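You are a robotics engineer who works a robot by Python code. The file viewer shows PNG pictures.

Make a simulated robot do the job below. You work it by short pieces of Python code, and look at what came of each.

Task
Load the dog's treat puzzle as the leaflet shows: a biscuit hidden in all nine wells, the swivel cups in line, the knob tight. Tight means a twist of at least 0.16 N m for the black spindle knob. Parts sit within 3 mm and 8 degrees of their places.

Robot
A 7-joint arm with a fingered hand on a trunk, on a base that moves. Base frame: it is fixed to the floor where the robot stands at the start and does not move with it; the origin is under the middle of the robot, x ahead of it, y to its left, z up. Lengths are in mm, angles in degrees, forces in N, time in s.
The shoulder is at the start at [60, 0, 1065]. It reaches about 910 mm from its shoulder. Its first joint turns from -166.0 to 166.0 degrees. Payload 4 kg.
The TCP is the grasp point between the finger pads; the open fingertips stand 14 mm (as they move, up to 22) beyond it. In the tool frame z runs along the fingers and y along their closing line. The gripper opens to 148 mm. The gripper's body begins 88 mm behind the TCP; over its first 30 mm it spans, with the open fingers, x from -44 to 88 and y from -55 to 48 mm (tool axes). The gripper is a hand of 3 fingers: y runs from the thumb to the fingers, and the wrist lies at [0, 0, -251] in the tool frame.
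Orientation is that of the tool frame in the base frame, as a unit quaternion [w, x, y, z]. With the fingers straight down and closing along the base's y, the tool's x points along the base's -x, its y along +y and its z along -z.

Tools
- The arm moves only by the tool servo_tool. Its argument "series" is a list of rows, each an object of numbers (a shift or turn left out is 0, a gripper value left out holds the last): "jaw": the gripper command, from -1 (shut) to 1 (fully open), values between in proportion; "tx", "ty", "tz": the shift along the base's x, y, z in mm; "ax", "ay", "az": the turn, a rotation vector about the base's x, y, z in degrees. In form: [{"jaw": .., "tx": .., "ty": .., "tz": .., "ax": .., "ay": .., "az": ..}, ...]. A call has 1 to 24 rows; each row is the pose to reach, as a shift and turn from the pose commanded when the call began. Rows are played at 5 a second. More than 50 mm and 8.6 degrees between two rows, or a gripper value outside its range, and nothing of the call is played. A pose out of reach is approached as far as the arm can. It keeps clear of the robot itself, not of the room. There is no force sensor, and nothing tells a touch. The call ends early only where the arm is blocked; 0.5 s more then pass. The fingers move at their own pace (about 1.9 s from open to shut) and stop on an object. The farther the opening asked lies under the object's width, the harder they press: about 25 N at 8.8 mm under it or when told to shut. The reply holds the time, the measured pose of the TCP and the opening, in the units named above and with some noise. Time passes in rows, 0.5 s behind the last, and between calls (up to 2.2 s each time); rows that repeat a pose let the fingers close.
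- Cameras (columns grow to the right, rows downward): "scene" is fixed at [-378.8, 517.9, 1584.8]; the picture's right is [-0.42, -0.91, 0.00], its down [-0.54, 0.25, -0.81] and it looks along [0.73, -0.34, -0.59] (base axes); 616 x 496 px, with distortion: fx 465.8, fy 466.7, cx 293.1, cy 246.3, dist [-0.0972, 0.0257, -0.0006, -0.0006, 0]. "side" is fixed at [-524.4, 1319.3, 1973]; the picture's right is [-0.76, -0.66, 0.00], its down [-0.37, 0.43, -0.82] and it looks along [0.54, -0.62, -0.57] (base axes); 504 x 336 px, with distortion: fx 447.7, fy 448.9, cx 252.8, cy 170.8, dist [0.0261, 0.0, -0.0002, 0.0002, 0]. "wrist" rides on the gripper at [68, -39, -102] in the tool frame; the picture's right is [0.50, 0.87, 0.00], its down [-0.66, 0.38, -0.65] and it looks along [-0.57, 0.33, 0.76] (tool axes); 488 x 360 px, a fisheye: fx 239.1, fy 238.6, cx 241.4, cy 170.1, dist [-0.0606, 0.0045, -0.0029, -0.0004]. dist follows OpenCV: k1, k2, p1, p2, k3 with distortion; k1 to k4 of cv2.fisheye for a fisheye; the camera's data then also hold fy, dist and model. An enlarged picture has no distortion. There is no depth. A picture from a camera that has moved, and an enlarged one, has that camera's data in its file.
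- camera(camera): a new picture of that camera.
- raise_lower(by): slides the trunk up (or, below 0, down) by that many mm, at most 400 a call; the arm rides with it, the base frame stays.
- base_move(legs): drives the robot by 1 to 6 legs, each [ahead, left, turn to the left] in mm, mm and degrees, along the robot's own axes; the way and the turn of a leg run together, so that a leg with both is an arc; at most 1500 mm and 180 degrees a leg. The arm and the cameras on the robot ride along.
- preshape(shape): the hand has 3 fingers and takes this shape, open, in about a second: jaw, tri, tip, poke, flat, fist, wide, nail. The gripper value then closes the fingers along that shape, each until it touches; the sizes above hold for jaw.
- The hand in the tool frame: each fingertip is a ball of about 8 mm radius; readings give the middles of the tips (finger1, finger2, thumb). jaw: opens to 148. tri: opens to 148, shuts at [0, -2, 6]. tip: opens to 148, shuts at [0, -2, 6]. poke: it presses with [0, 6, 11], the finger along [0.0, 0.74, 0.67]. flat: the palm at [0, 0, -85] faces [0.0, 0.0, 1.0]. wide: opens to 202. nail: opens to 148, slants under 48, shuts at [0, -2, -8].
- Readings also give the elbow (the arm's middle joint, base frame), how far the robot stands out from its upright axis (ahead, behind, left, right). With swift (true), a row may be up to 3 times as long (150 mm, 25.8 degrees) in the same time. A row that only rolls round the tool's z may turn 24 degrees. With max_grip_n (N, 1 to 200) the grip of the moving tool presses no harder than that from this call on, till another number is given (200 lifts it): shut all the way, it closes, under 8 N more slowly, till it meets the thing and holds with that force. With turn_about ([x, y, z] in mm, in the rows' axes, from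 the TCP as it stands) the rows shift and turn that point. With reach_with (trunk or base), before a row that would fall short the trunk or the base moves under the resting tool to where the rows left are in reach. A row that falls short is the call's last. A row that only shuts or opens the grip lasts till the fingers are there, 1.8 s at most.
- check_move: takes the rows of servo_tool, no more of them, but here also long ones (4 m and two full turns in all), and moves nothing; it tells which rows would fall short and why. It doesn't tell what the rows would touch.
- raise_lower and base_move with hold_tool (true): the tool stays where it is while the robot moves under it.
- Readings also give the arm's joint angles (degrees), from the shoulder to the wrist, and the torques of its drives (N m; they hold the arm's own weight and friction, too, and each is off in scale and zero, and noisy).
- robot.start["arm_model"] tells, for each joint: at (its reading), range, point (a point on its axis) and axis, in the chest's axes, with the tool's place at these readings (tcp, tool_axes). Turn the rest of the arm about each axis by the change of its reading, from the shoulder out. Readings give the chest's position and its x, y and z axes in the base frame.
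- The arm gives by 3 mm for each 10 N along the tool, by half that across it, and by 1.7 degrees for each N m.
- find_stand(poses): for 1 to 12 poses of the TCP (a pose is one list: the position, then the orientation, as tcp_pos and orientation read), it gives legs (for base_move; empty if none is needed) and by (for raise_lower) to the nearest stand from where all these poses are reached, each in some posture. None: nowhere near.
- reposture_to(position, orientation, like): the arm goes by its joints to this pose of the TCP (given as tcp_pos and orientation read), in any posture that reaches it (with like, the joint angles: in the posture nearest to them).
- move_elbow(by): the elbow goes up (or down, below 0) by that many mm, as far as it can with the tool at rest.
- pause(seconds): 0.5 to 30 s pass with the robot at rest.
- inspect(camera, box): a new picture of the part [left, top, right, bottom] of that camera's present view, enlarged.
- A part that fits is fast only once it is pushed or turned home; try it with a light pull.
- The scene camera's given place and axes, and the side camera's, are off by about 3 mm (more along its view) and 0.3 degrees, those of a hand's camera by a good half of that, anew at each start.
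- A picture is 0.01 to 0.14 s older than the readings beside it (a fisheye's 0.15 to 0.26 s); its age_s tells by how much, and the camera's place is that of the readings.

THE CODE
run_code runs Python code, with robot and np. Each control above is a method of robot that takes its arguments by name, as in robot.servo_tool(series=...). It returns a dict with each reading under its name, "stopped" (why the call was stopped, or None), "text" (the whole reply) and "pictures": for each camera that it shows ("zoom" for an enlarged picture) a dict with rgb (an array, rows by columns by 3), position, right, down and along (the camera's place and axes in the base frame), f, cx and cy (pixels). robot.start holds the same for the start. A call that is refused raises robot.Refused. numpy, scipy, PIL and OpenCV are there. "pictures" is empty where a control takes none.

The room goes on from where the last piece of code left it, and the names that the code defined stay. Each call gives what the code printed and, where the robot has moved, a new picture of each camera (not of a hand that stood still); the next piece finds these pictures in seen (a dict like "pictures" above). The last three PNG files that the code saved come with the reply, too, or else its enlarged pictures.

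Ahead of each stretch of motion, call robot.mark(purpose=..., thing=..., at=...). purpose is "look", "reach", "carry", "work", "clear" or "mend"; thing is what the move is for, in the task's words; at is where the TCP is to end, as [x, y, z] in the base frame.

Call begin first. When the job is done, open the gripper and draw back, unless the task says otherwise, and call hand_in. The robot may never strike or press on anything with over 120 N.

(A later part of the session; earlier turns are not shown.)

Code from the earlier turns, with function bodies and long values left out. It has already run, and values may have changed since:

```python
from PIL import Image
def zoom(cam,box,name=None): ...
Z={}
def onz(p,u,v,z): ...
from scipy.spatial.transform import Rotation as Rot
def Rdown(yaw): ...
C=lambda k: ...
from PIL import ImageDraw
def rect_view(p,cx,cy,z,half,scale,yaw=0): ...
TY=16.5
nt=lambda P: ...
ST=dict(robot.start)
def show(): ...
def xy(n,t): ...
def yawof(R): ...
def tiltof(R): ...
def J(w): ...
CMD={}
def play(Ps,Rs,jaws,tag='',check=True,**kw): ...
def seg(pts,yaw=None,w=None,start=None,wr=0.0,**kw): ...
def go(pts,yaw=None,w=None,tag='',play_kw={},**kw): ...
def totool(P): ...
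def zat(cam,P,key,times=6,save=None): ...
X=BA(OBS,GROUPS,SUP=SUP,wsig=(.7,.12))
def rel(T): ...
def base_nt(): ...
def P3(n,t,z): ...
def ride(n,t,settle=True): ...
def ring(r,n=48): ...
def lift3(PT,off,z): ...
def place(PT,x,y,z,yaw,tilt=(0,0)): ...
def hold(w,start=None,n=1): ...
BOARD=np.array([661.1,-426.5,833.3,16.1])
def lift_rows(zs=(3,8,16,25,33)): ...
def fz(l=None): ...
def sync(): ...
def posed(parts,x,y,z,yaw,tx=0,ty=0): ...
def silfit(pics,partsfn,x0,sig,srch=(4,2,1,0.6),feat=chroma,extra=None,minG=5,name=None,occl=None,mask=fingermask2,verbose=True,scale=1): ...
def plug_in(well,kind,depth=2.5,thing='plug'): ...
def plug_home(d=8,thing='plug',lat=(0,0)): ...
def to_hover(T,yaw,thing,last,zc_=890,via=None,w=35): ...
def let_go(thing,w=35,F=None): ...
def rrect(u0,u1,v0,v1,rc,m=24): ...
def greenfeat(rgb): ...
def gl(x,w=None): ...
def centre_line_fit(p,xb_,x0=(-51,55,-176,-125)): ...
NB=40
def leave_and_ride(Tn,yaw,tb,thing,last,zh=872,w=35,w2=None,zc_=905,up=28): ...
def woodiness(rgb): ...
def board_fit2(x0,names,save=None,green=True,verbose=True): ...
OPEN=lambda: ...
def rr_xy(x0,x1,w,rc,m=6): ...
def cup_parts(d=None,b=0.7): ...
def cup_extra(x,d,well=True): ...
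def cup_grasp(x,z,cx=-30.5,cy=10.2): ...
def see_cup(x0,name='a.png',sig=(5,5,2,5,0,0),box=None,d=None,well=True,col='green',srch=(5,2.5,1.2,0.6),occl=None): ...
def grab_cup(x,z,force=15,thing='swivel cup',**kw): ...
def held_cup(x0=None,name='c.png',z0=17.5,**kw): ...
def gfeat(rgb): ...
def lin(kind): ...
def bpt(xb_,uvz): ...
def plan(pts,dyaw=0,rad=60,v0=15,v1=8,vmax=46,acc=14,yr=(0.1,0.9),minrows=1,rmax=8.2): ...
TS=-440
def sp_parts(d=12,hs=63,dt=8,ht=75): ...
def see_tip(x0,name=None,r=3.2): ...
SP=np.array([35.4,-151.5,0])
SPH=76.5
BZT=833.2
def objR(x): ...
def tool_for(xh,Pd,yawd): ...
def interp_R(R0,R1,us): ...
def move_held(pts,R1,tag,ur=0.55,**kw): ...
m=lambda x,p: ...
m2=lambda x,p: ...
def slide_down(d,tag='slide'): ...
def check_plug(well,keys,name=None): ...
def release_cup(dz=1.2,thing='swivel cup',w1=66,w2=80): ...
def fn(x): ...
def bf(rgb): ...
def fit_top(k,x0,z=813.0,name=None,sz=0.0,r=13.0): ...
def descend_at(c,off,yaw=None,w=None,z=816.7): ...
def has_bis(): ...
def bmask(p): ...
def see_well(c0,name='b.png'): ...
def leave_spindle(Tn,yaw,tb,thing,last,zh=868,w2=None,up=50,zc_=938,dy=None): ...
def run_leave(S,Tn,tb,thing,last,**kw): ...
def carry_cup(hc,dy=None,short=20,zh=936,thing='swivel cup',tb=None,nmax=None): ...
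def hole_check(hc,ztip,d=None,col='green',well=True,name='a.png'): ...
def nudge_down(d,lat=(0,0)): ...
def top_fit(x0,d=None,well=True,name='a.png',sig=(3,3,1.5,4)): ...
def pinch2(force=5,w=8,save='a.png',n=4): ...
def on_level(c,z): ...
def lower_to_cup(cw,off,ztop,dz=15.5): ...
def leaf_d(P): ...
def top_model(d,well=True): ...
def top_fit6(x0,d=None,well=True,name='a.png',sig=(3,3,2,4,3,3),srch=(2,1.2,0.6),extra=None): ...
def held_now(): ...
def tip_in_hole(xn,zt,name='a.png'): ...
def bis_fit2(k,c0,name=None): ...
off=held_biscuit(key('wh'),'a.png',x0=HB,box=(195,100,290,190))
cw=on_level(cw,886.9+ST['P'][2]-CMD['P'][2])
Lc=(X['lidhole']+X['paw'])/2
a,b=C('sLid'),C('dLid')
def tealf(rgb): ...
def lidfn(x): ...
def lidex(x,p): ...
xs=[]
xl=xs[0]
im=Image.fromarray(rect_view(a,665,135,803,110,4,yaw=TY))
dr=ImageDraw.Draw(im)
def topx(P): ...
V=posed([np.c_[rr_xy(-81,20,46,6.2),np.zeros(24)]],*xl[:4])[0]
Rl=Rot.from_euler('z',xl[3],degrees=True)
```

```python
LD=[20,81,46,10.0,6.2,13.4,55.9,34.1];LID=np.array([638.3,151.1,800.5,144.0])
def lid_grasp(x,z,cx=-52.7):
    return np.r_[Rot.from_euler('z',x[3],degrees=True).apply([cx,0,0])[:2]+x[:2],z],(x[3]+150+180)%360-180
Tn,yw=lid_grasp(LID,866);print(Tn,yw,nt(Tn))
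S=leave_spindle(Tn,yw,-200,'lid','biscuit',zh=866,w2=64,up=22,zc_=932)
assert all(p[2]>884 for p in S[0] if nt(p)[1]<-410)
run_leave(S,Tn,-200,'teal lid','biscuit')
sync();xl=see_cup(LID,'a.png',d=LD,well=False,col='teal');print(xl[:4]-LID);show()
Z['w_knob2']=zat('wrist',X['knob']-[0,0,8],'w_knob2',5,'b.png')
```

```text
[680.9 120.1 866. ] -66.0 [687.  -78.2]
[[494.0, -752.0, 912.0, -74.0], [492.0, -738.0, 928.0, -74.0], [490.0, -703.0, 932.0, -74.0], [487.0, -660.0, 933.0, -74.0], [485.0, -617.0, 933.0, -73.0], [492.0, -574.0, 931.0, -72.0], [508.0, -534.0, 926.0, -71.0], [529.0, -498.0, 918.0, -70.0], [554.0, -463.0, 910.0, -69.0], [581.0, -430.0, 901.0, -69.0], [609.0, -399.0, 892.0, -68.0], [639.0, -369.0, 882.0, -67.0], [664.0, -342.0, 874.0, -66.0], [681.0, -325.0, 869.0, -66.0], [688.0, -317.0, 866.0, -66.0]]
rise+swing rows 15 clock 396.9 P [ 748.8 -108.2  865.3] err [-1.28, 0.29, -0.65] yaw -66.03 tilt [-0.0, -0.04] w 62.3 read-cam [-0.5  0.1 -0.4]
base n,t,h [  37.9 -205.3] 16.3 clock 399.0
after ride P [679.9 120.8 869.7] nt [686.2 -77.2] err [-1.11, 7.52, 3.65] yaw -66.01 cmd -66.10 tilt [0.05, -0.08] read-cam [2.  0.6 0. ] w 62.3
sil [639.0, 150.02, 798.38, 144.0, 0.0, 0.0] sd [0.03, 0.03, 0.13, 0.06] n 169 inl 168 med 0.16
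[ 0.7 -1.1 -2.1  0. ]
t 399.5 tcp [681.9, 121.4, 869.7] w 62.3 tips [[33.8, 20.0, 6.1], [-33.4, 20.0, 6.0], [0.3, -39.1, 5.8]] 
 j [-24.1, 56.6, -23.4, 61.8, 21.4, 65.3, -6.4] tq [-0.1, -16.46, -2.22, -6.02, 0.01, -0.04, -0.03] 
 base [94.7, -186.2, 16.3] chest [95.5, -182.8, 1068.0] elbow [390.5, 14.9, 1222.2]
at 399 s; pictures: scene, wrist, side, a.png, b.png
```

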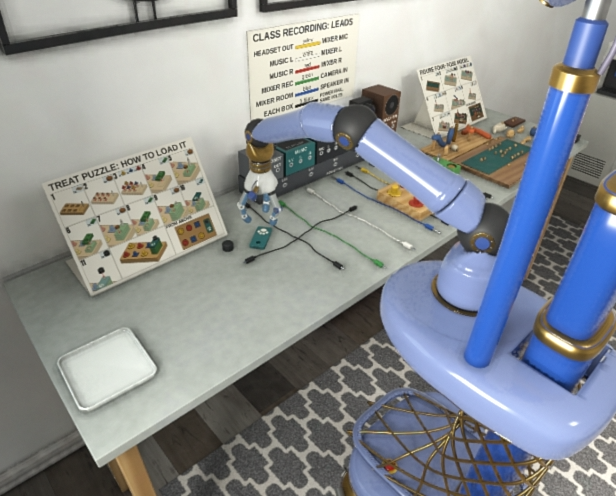

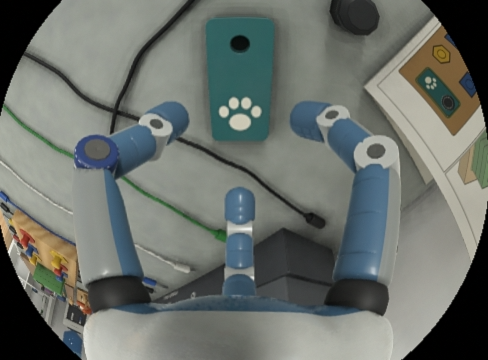

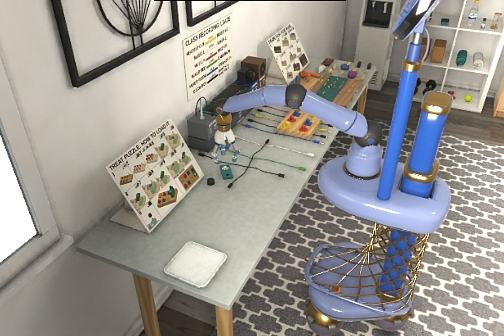

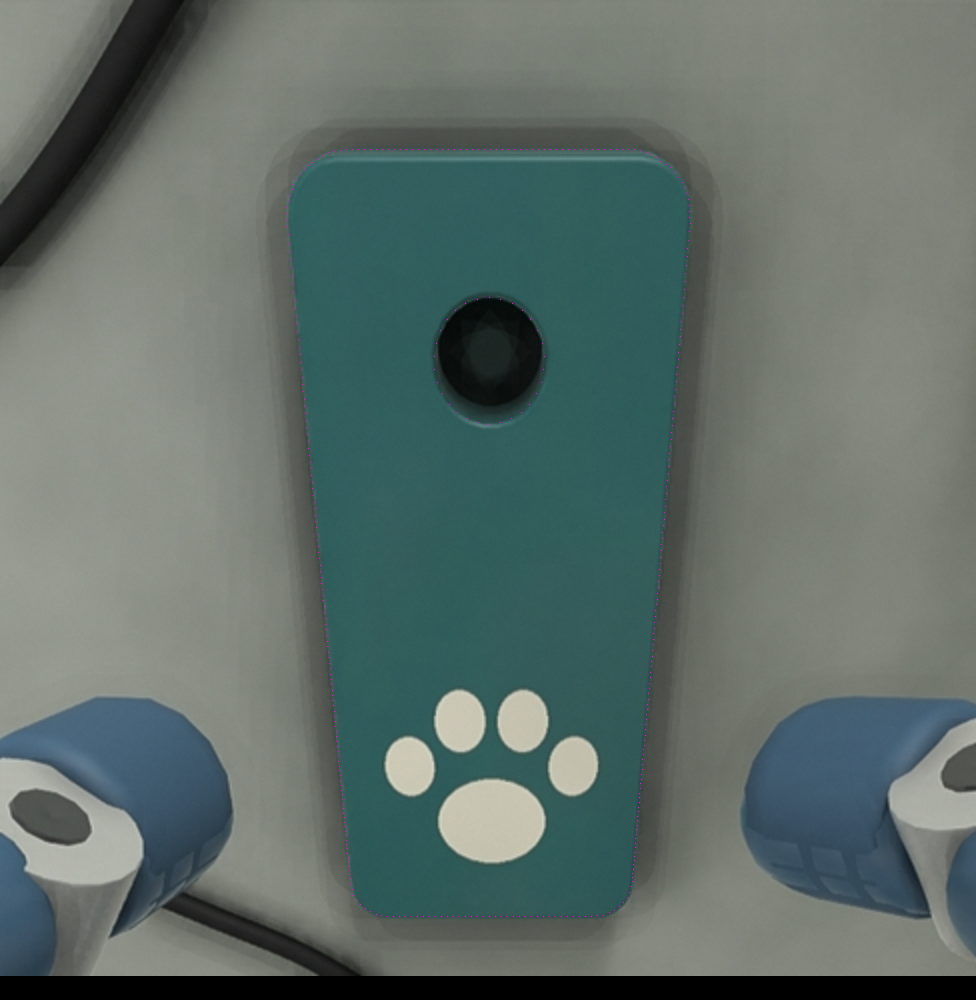

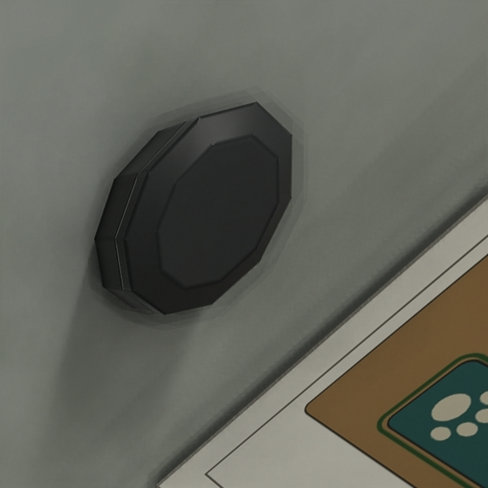

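```python
T,yw=lid_grasp(xl,814.4);T[:2]=rel(T)[:2]
robot.mark(purpose='reach',thing='teal lid',at=[float(a) for a in T])
go([[T[0],T[1],T[2]+28],T],yaw=yw,tag='down',rad=15,v0=11,v1=3,acc=6,yr=(0,0.5));F=fz();print('F',round(F,1),ST['fingertips'])
Z['tmp']=zoom('wrist',[130,10,350,230],'b.png')
assert 0.8<F<7
P,R=CMD['P']+[0,0,float(np.clip((F-3)*0.3,-1,1))],CMD['R']
play([P]*3,[R]*3,[J(42)]*3,tag='grip',max_grip_n=8);t=np.array(ST['fingertips']);print(t.tolist(),np.hypot(t[:,0],t[:,1]),round(fz(),1))
def held_lid(x0,name='a.png',sig=(3,3,2,3,2,2),srch=(3,1.5,0.6)):
    x=see_cup(x0,name,sig=sig,d=LD,well=False,col='teal',srch=srch);print('in tool',np.round(totool(x[:3]),2),round((x[3]-yawof(ST['R']))%360,2));return x
xh=held_lid(xl)
```

```text
down rows 6 clock 400.9 P [682.8 118.3 816.4] err [1.12, -0.79, 1.96] yaw -66.12 tilt [0.13, -0.06] w 62.6 read-cam [-0.8 -0.1 -0.4]
F 3.1 [[33.8, 20.0, 6.1], [-35.0, 19.9, 6.8], [0.3, -39.1, 5.8]]
grip rows 3 clock 402.8 P [682.9 118.4 816.1] err [1.22, -0.65, 1.66] yaw -66.12 tilt [0.09, -0.05] w 49.0 read-cam [-0.8 -0.1 -0.4]
[[27.6, 16.2, 5.5], [-23.0, 13.6, 3.7], [-0.2, -32.0, 4.8]] [32.  26.7 32. ] 0.1
sil [635.59, 151.95, 800.73, 144.22, -0.05, 0.19] sd [0.12, 0.1, 0.15, 0.09, 0.5, 0.42] n 102 inl 98 med 0.31
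in tool [ 49.8 -29.7  15.4] 210.34
at 403 s; pictures: scene, wrist, side, b.png, a.png
```

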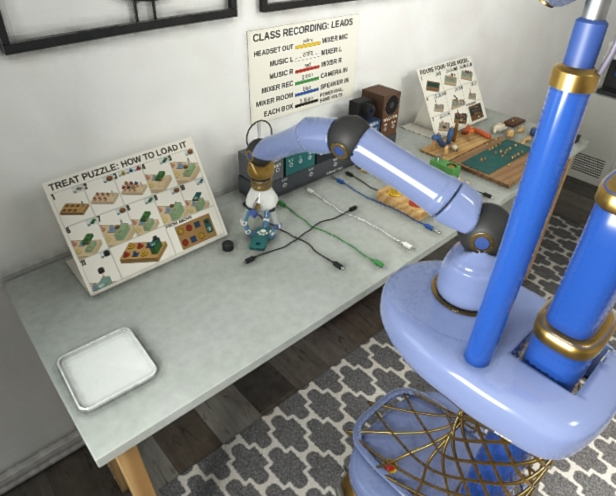

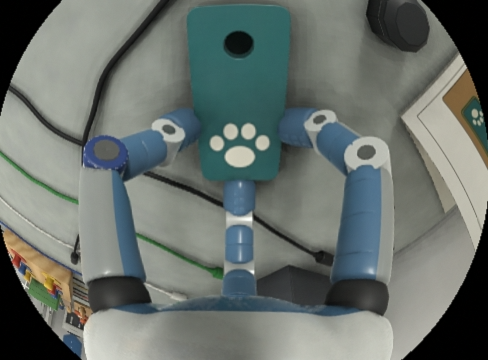

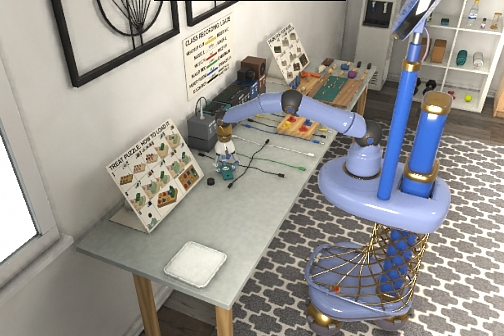

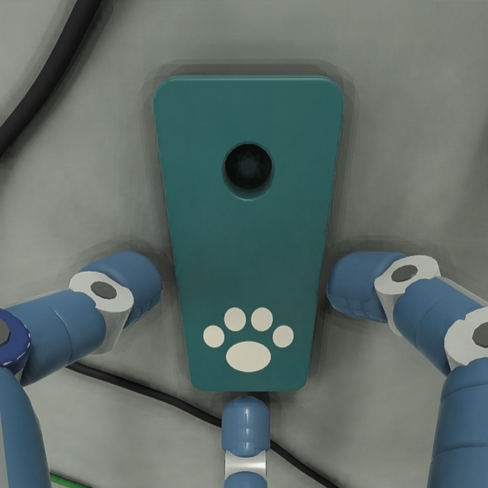

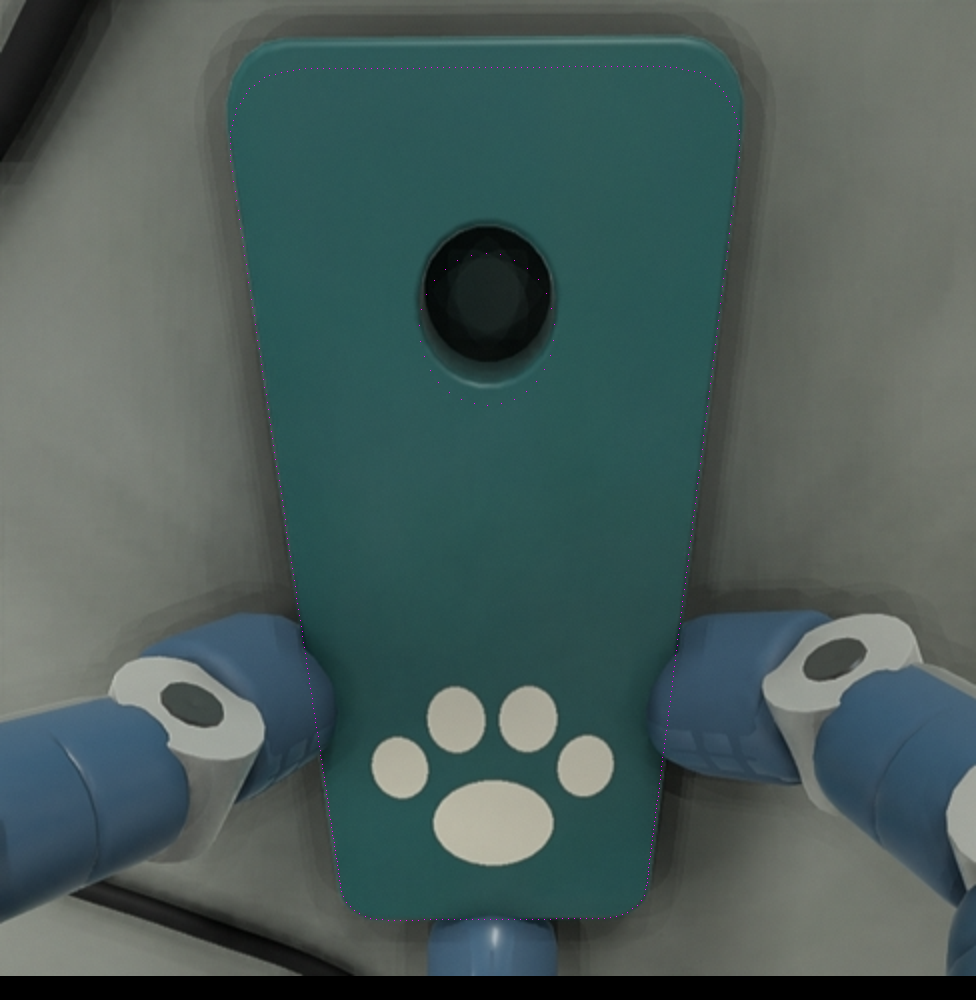

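```python
x0=xh.copy();x0[:2]+=2.2*np.array([np.cos(np.radians(144)),np.sin(np.radians(144))])
xh=held_lid(x0,None,sig=(3,3,3,3,3,3));xl0=xh.copy();P0_=ST['P'].copy()
robot.mark(purpose='carry',thing='teal lid',at=[float(CMD['P'][0]),float(CMD['P'][1]),float(CMD['P'][2]+20)])
play(*lift_rows((2.5,7,13,20)),tag='lift');t=np.array(ST['fingertips']);print(t.tolist(),np.hypot(t[:,0],t[:,1]),round(fz(),1))
x0=xh.copy();x0[:3]+=ST['P']-P0_
xh=held_lid(x0,'a.png',sig=(3,3,3,3,4,4));zat('scene',xh[:3],'sH',6,'b.png');zat('side',xh[:3],'dH',6,'c.png')
```

```text
sil [634.0, 153.08, 800.63, 144.19, -0.89, -0.97] sd [0.04, 0.04, 0.11, 0.05, 0.42, 0.32] n 173 inl 172 med 0.19
in tool [ 51.5 -30.6  15.5] 210.31
lift rows 4 clock 403.9 P [683.2 119.3 835. ] err [1.6, 0.29, 0.6] yaw -66.10 tilt [0.04, -0.14] w 48.7 read-cam [-0.6 -0.2 -0.7]
[[28.0, 14.7, 5.2], [-22.5, 12.5, 5.1], [-0.2, -32.0, 4.8]] [31.6 25.7 32. ] 0.7
sil [633.13, 153.44, 819.73, 144.94, -0.13, -1.02] sd [0.03, 0.05, 0.12, 0.06, 0.46, 0.28] n 167 inl 163 med 0.15
in tool [ 51.5 -32.   15.2] 211.04
at 404 s; pictures: scene, wrist, side, a.png, b.png, c.png
```

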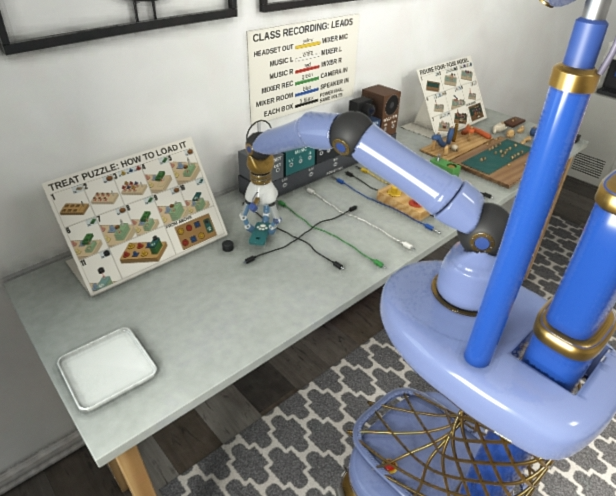

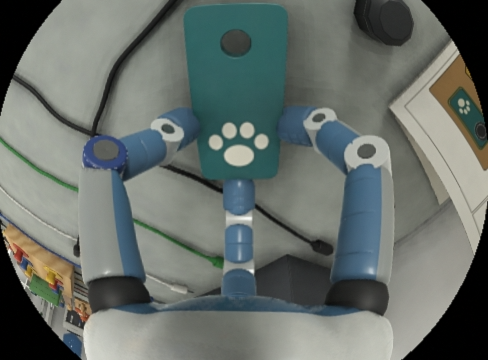

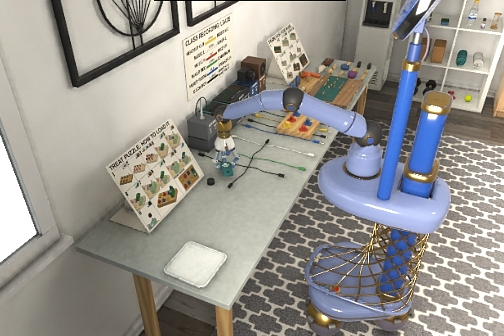

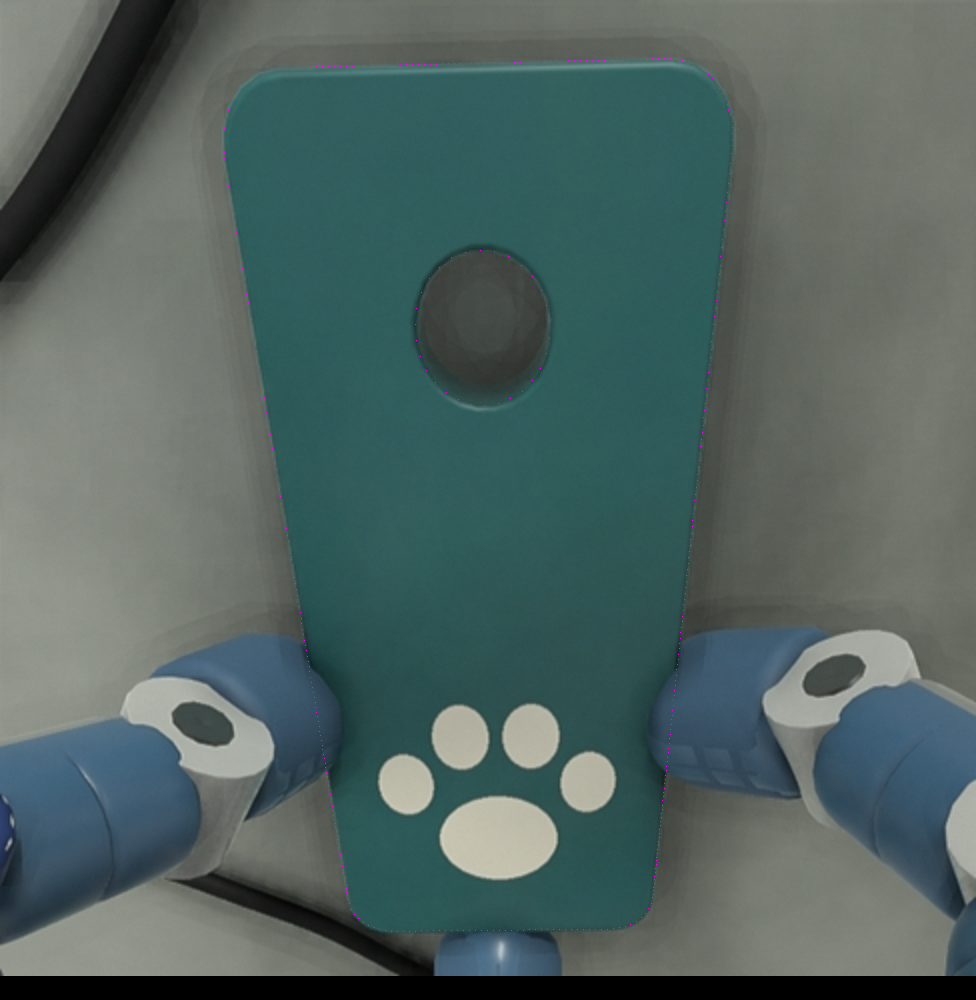

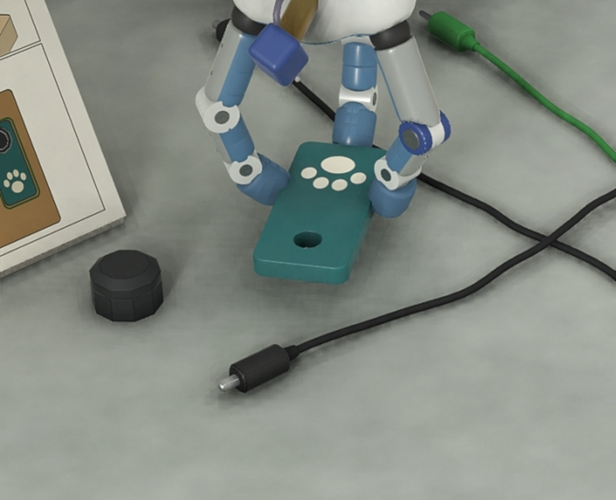

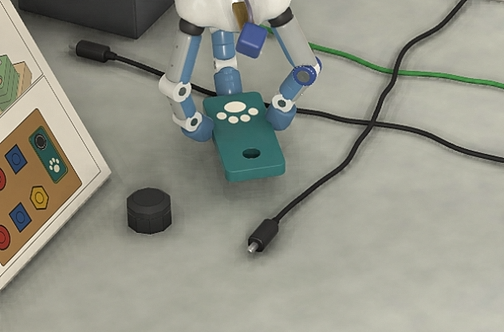

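```python
hl=np.r_[totool(xh[:3]),(xh[3]-yawof(ST['R']))%360]
HX=hl[:3].copy();HR=ST['R'].inv()*objR(xh)
yw=16.3-hl[3];T=bpt(BOARD,SP)-Rdown(yw).apply([hl[0],hl[1],0])+np.r_[xy(-3,40),0];T[2]=932;tn=nt(T)
robot.mark(purpose='carry',thing='teal lid',at=[float(a) for a in T])
bn,bt=base_nt();n0,t0=nt(CMD['P']);z0=CMD['P'][2];tt=tn[1]+bt-TS;nn=tn[0]+bn-NB
pts=[P3(n0,t0,z0+30),P3(n0+(nn-n0)*0.3,t0+(tt-t0)*0.14,918),P3(nn,tt,928)]
S=seg(pts,dy=(yw-yawof(CMD['R'])+180)%360-180,rad=[20,120],v0=8,v1=10,acc=9,yr=(0.08,1.0),rmax=8.3)
print(np.round([np.r_[nt(p),p[2],yawof(r)] for p,r in zip(S[0],S[1])],0).tolist())
play(*S,tag='carry');t=np.array(ST['fingertips']);print(t.tolist());assert ST['gripper_width']>44
xq=held_lid(held_now(),None,sig=(3,3,3,3,4,4));assert np.linalg.norm(totool(xq[:3])-HX)<4
ride(NB,TS);sync()
xh=held_lid(held_now(),'a.png',sig=(3,3,3,3,4,4))
zs=BZT+SPH+(ST['P'][2]-CMD['P'][2])
tip=see_tip(np.r_[737.0,-561.6,zs],'b.png',r=3.0);print(tip)
```

```text
[[687.0, -79.0, 839.0, -66.0], [687.0, -80.0, 850.0, -67.0], [683.0, -84.0, 865.0, -72.0], [670.0, -95.0, 879.0, -77.0], [653.0, -111.0, 894.0, -83.0], [636.0, -132.0, 905.0, -90.0], [622.0, -156.0, 912.0, -97.0], [608.0, -181.0, 916.0, -104.0], [596.0, -207.0, 919.0, -112.0], [584.0, -233.0, 921.0, -120.0], [572.0, -260.0, 922.0, -128.0], [561.0, -287.0, 922.0, -136.0], [550.0, -313.0, 923.0, -144.0], [539.0, -340.0, 924.0, -151.0], [527.0, -367.0, 925.0, -159.0], [516.0, -393.0, 926.0, -166.0], [505.0, -420.0, 926.0, -173.0], [495.0, -442.0, 927.0, -179.0], [489.0, -458.0, 928.0, 175.0], [484.0, -469.0, 928.0, 170.0], [481.0, -475.0, 928.0, 165.0]]
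carry rows 21 clock 408.4 P [ 597.8 -318.2  928.7] err [1.34, 0.22, 0.68] yaw 165.24 tilt [0.34, 0.15] w 49.2 read-cam [-0.8  0.6  0. ]
[[27.1, 14.8, 4.9], [-22.8, 13.2, 4.1], [-0.2, -32.0, 4.8]]
sil [655.16, -300.55, 910.51, 16.04, -0.9, 4.6] sd [0.04, 0.05, 0.14, 0.06, 0.48, 0.21] n 150 inl 148 med 0.18
in tool [ 51.1 -31.6  18.1] 210.8
base n,t,h [  38.  -442.1] 15.9 clock 410.3
after ride P [ 665.9 -543.2  934.1] nt [ 484.2 -710. ] err [3.19, 5.35, 6.14] yaw 165.10 cmd 164.86 tilt [0.03, 0.12] read-cam [-0.2 -0.1 -1.2] w 49.5
sil [723.27, -526.07, 915.47, 15.49, -1.64, 5.08] sd [0.03, 0.05, 0.16, 0.06, 0.45, 0.2] n 140 inl 137 med 0.19
in tool [ 51.1 -31.4  18.6] 210.39
fit [736.98, -561.46, 2.98] sd [0.02, 0.03, 0.02] n 36 inl 36 med 0.08
[ 737.  -561.5  910.3]
at 411 s; pictures: scene, wrist, side, a.png, b.png
```

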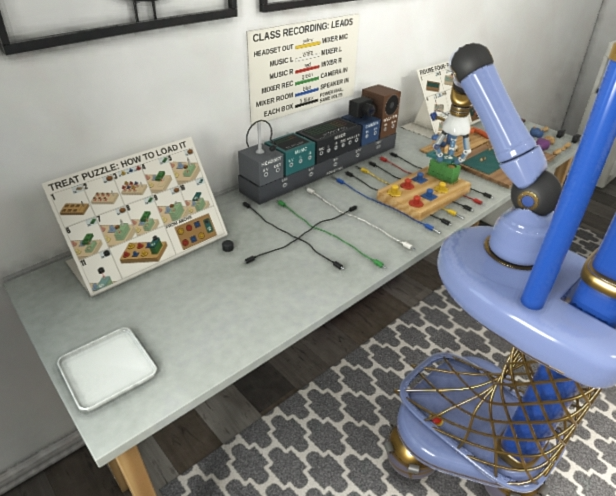

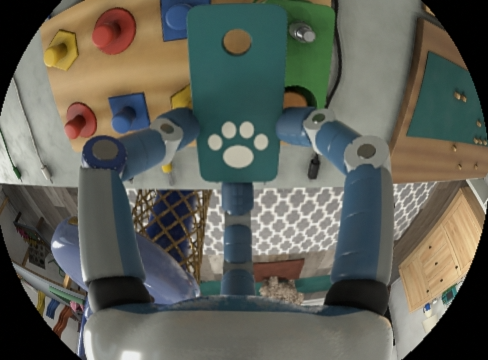

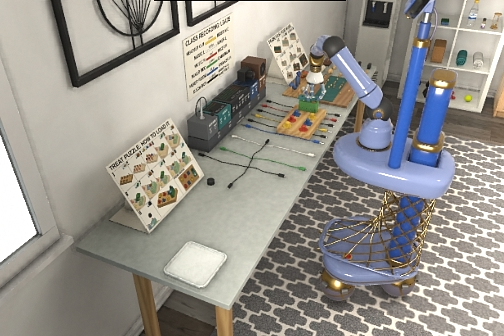

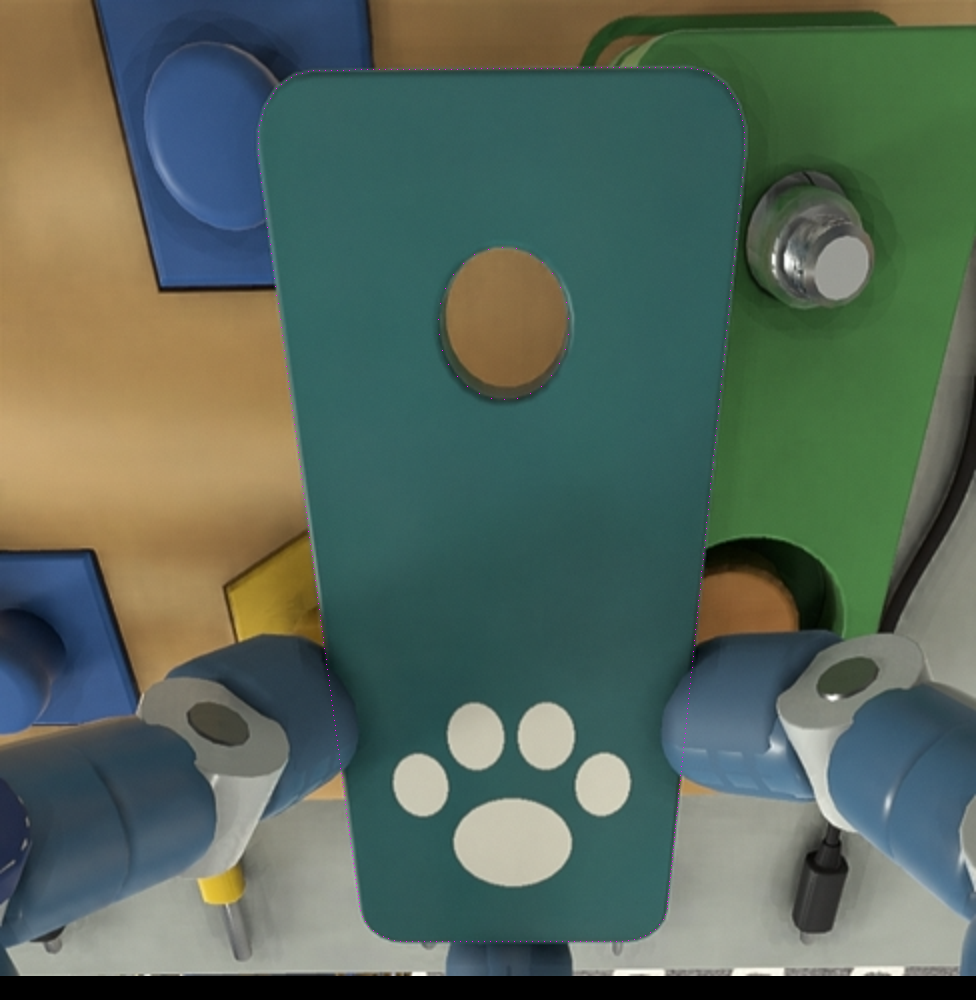

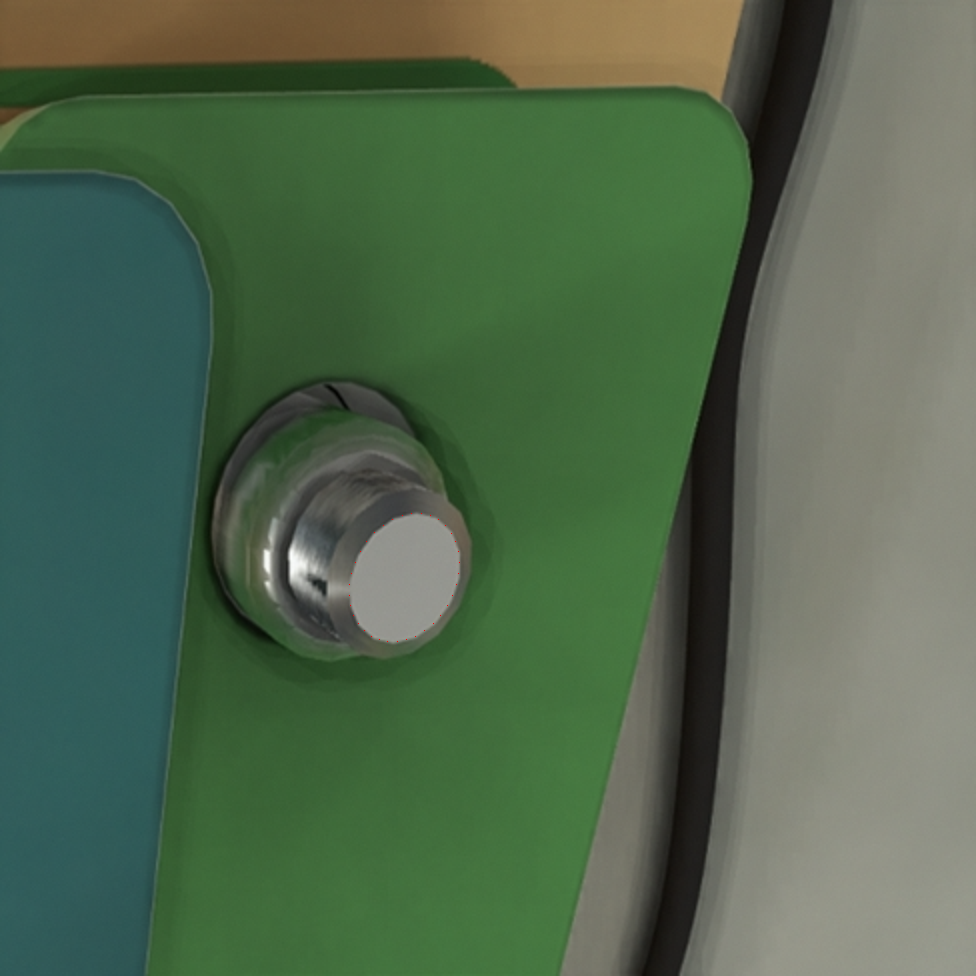

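```python
zat('scene',xh[:3]-[25,8,10],'sH',6);zat('side',xh[:3]-[25,8,10],'dH',6)
fnl=lambda x: posed(cup_parts(LD),*x)
xs_=silfit([C('sH')],fnl,xh,[3,3,3,0.5,0.5,5],feat=tealf,name='a.png',scale=2,srch=(3,2,1,0.6))
xd_=silfit([C('dH')],fnl,xh,[3,3,3,0.5,0.5,5],feat=tealf,name='b.png',scale=2,srch=(3,2,1,0.6))
Pc,Rc=tool_for(xh,[tip[0],tip[1],zs-9.0],16.3);print(Pc,yawof(Rc),tiltof(Rc),CMD['P'])
HX=totool(xh[:3]);HR=ST['R'].inv()*objR(xh)
Ps,_=plan([CMD['P'],Pc+[0,0,17.5],Pc],0,rad=6,v0=7,v1=3,acc=4,vmax=13);n=len(Ps);Rs=interp_R(CMD['R'],Rc,np.clip((np.arange(n)+1)/n/0.55,0,1))
print(np.round([P+R.apply(HX)-tip for P,R in zip(Ps,Rs)],1))
```

```text
sil [722.58, -526.62, 914.42, 15.42, -0.35, 5.03] sd [2.07, 2.0, 1.25, 0.46, 0.37, 0.26] n 37 inl 37 med 0.18
sil [721.57, -526.76, 914.78, 15.48, -0.58, 4.48] sd [1.85, 2.62, 1.52, 0.49, 0.88, 0.51] n 20 inl 20 med 0.28
[ 678.4 -579.9  913.7] 166.02705635844222 [ 1.7 -4.9 -0.1] [ 665.9 -543.2  933.5]
[[-11.5  30.2   5.6]
 [ -8.2  21.9   6.6]
 [ -4.4  12.    7.4]
 [ -0.8   2.2   7.2]
 [  0.    0.   -1.3]
 [  0.    0.   -7.1]
 [  0.    0.   -9.6]]
at 411 s; pictures: a.png, b.png
```

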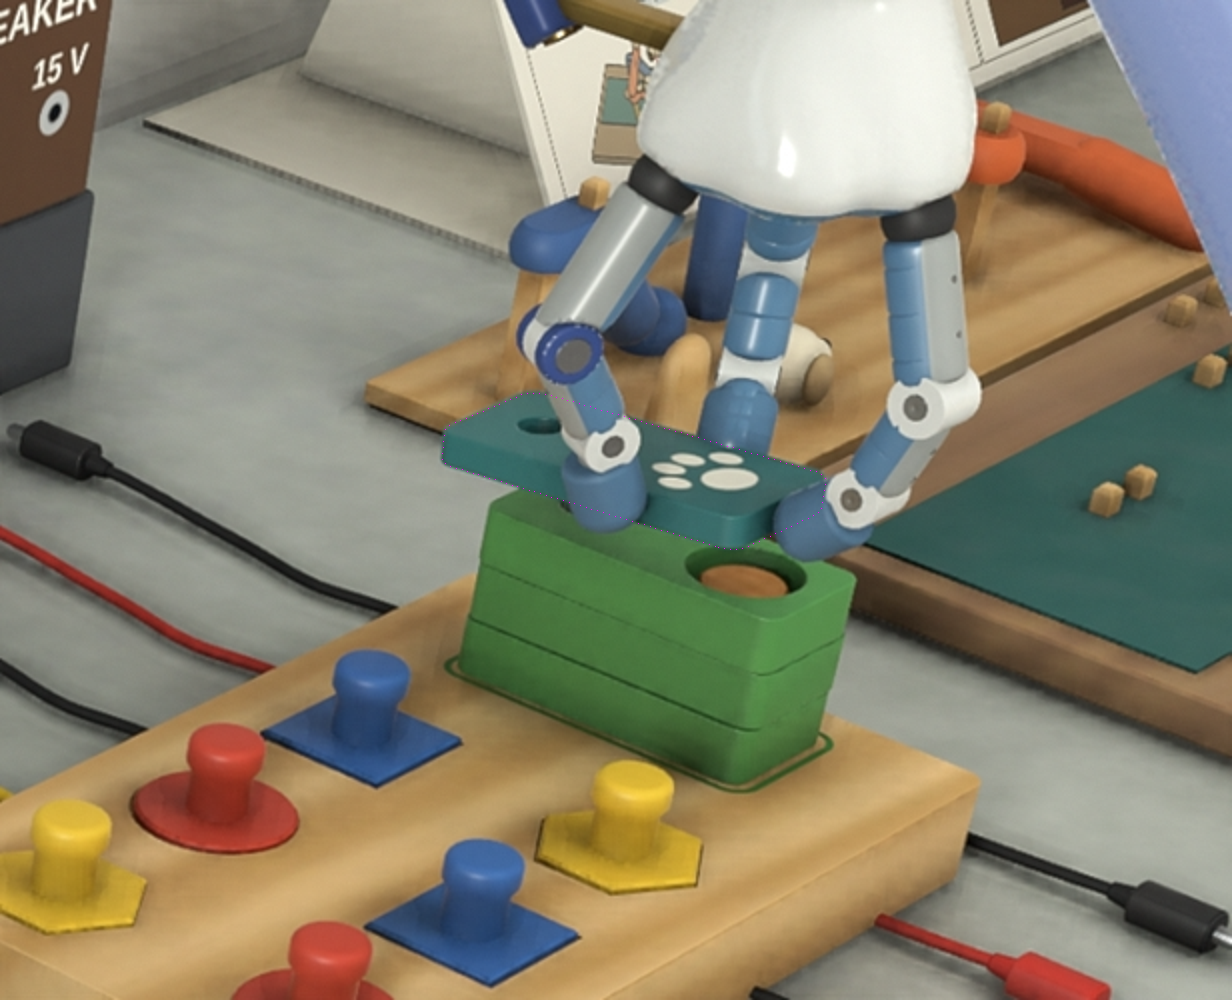

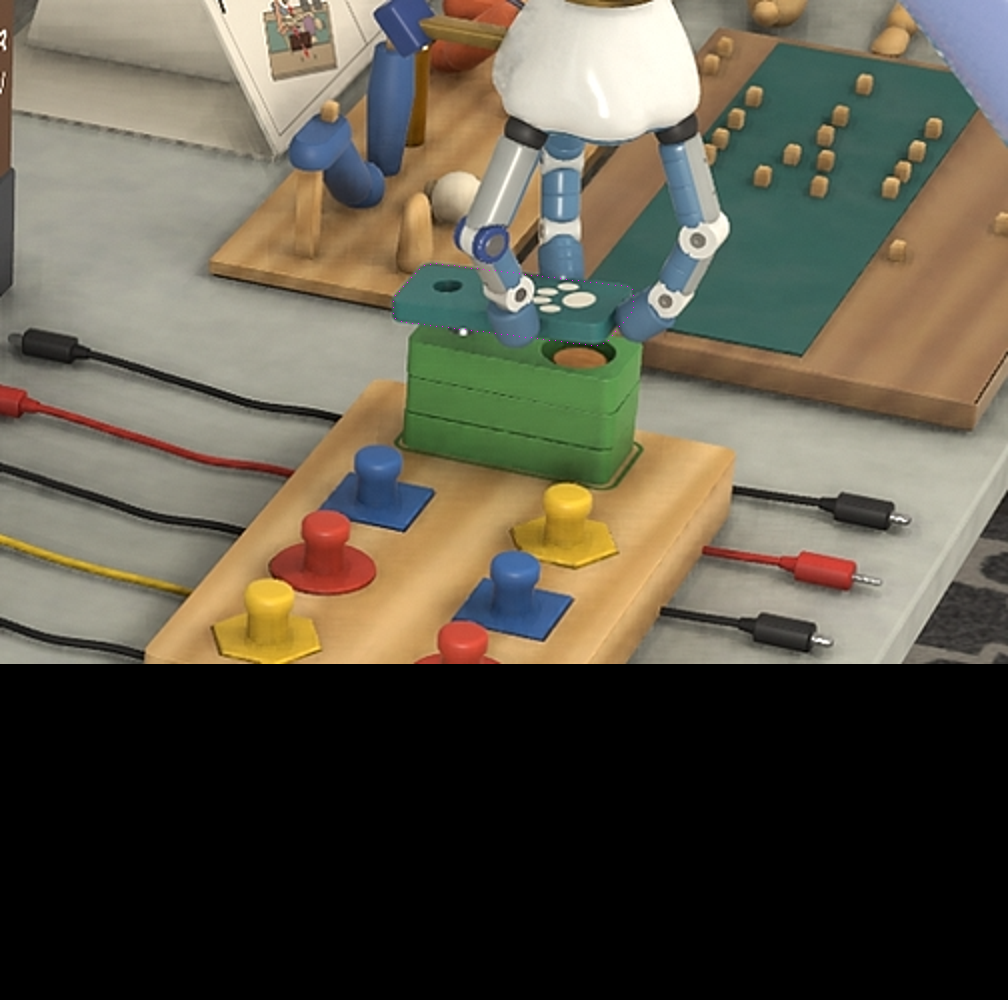

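```python
xh2=xh.copy();xh2[4]=-1.2
Pc,Rc=tool_for(xh2,[tip[0],tip[1],zs-8.0],16.3)
robot.mark(purpose='carry',thing='teal lid',at=[float(a) for a in Pc])
move_held([Pc+[0,0,16.5],Pc],Rc,'over spindle',rad=5,v0=7,v1=3,acc=4,vmax=12)
print('F',round(fz(),1),ST['fingertips'])
xn=held_lid(held_now(),'b.png',sig=(2,2,2,2,2,2),srch=(1.5,1,0.6))
hcn,kk=tip_in_hole(xn,BZT+SPH+(ST['P'][2]-CMD['P'][2]));t_=see_tip(hcn,None,r=3.0);print(t_-hcn)
```

```text
over spindle rows 7 clock 412.5 P [ 676.7 -579.4  915.8] err [-1.76, 0.39, 0.98] yaw 166.28 tilt [1.64, -4.99] w 49.5 read-cam [ 1.1  1.5 -1.2]
F -1.3 [[27.1, 14.8, 4.9], [-23.6, 10.6, 3.5], [0.6, -33.3, 4.8]]
sil [735.11, -560.79, 902.35, 16.46, -0.14, 0.53] sd [0.03, 0.05, 0.14, 0.05, 0.45, 0.21] n 171 inl 167 med 0.16
in tool [ 51.  -31.3  19.1] 210.18
fit [735.48, -561.09, 3.45] sd [0.04, 0.07, 0.04] n 24 inl 10 med 1.91
[ 0.3 -0.3  0. ]
at 413 s; pictures: scene, wrist, side, b.png, a.png
```

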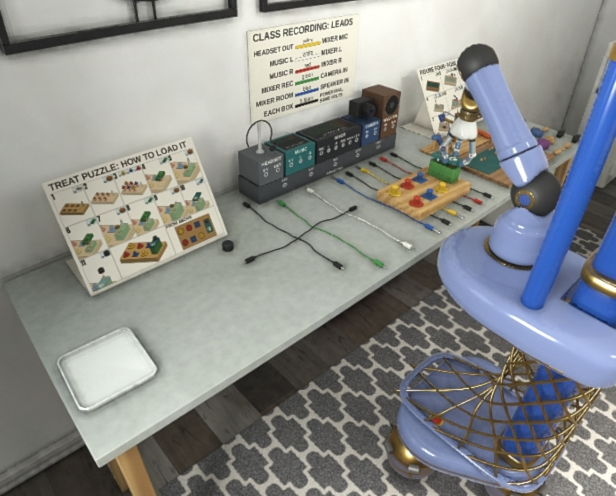

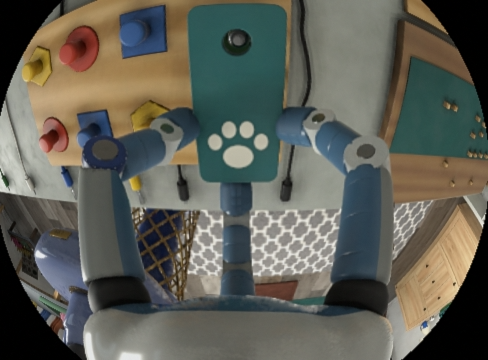

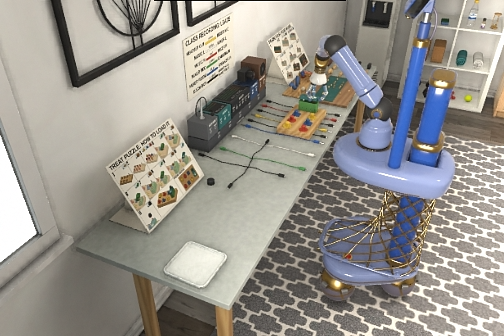

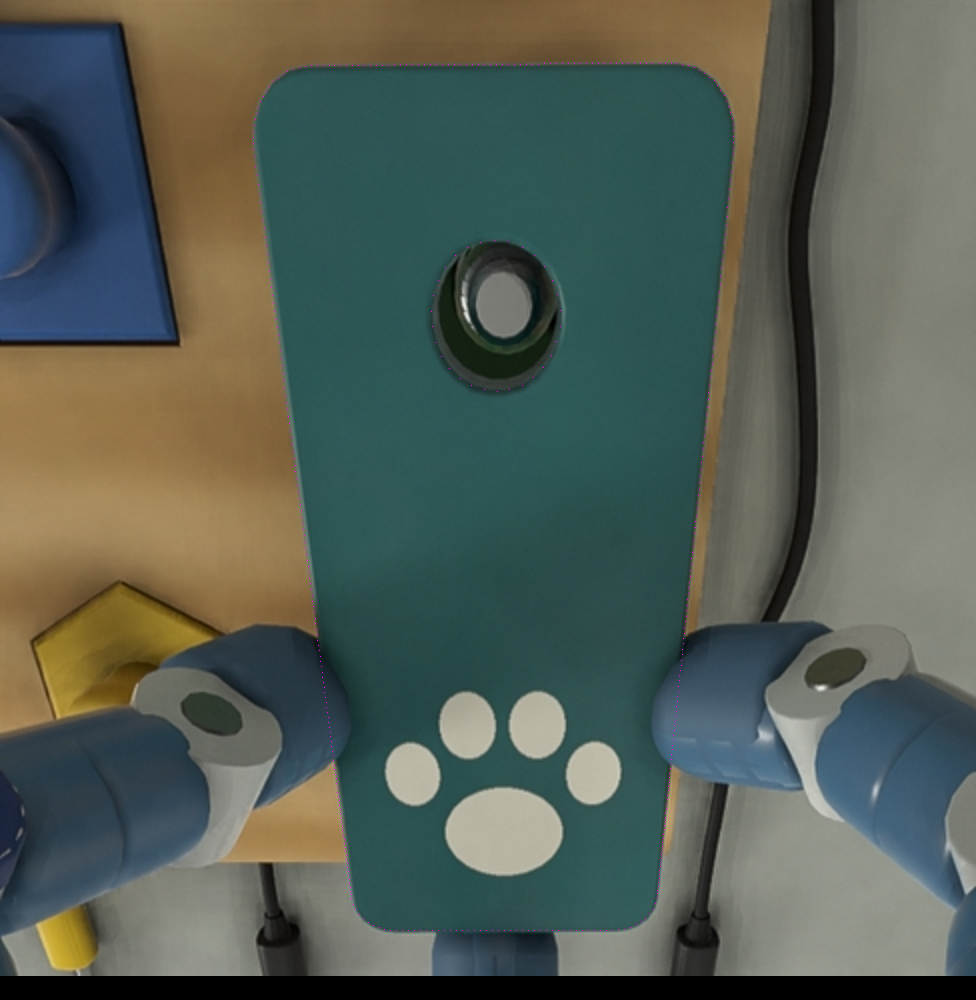

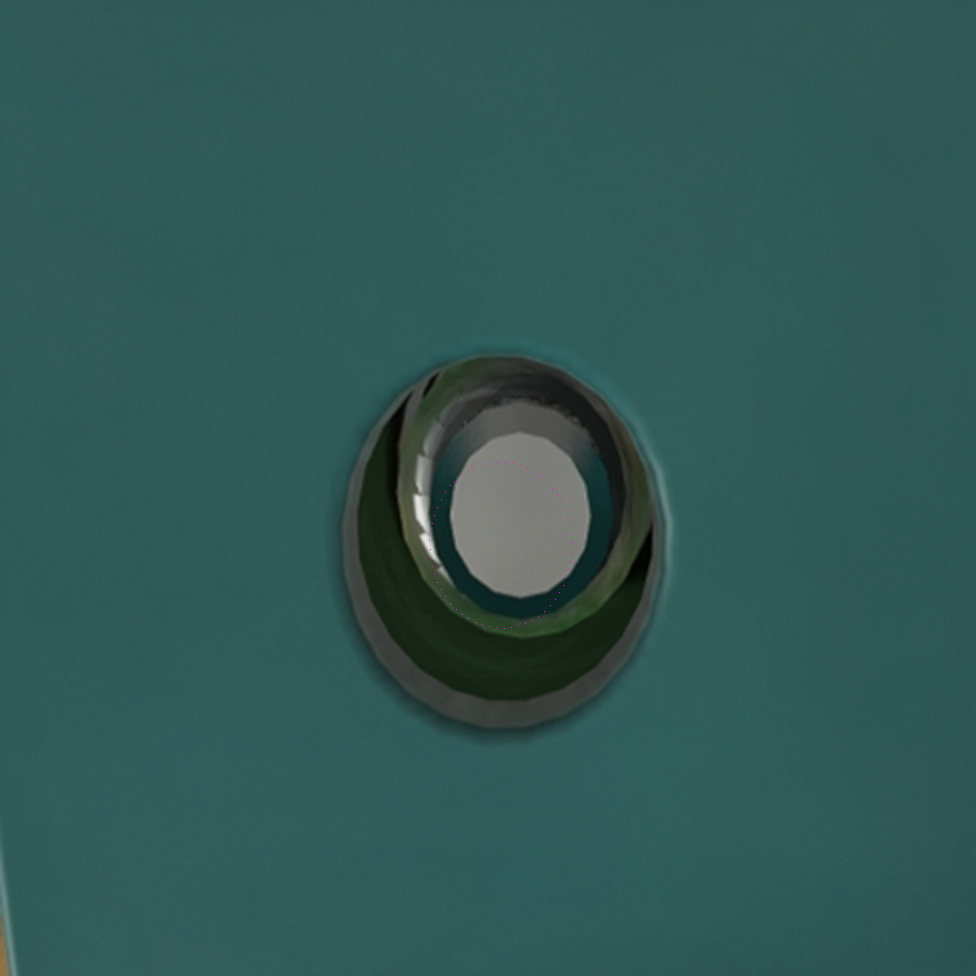

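```python
t_=onz(C(kk),521/2-.25,515/2-.25,hcn[2]);t_=see_tip(t_,None,r=3.0);e=t_-hcn;print(e);assert np.hypot(*e[:2])<2
robot.mark(purpose='carry',thing='teal lid',at=[float(CMD['P'][0]),float(CMD['P'][1]),float(CMD['P'][2]-14)])
F=nudge_down(7,lat=0.95*e[:2])
xn=held_lid(held_now(),None,sig=(2,2,2,2,2,2),srch=(2,1,0.6));print('lid z (cmd frame)',xn[2]-ST['P'][2]+CMD['P'][2])
assert F<2.5 and totool(xn[:3])[2]>17.3
d=xn[2]-ST['P'][2]+CMD['P'][2]-886.9-0.2;print('down',d)
slide_down(d)
xn=held_lid(held_now(),'a.png',sig=(2,2,2,2,2,2),srch=(2,1,0.6))
zat('scene',bpt(BOARD,[10,-151.5,40]),'sC',6,'b.png');zat('side',bpt(BOARD,[10,-151.5,40]),'dC',6,'c.png')
```

```text
fit [736.45, -561.25, 2.92] sd [0.02, 0.02, 0.01] n 35 inl 35 med 0.10
[ 1.3 -0.5  0. ]
over shoulder rows 3 clock 413.5 P [ 678.2 -580.4  908.7] err [-1.43, -0.15, 0.8] yaw 166.32 tilt [1.45, -4.95] w 49.5 read-cam [ 1.1  1.6 -0.6]
F -1.6 [[27.1, 14.8, 4.9], [-24.7, 12.3, 4.2], [0.0, -32.9, 5.2]]
sil [736.63, -561.81, 895.11, 16.53, -0.89, 0.34] sd [0.03, 0.06, 0.16, 0.05, 0.59, 0.3] n 155 inl 146 med 0.16
in tool [ 51.  -31.2  19. ] 210.2
lid z (cmd frame) 894.3075950308707
down 7.207595030870766
slide rows 2 clock 414.2 P [ 678.9 -580.5  900.4] err [-0.73, -0.2, -0.21] yaw 166.23 tilt [1.52, -4.86] w 48.9 read-cam [ 0.7 -0.  -0.6]
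F -1.0 tips [[27.1, 14.8, 4.9], [-22.7, 11.9, 3.8], [0.0, -32.9, 5.2]]
sil [737.41, -561.57, 887.4, 17.02, 0.58, -0.02] sd [0.03, 0.05, 0.13, 0.05, 0.44, 0.19] n 177 inl 174 med 0.17
in tool [ 51.1 -31.6  18.4] 210.8
at 414 s; pictures: scene, wrist, side, a.png, b.png, c.png
```

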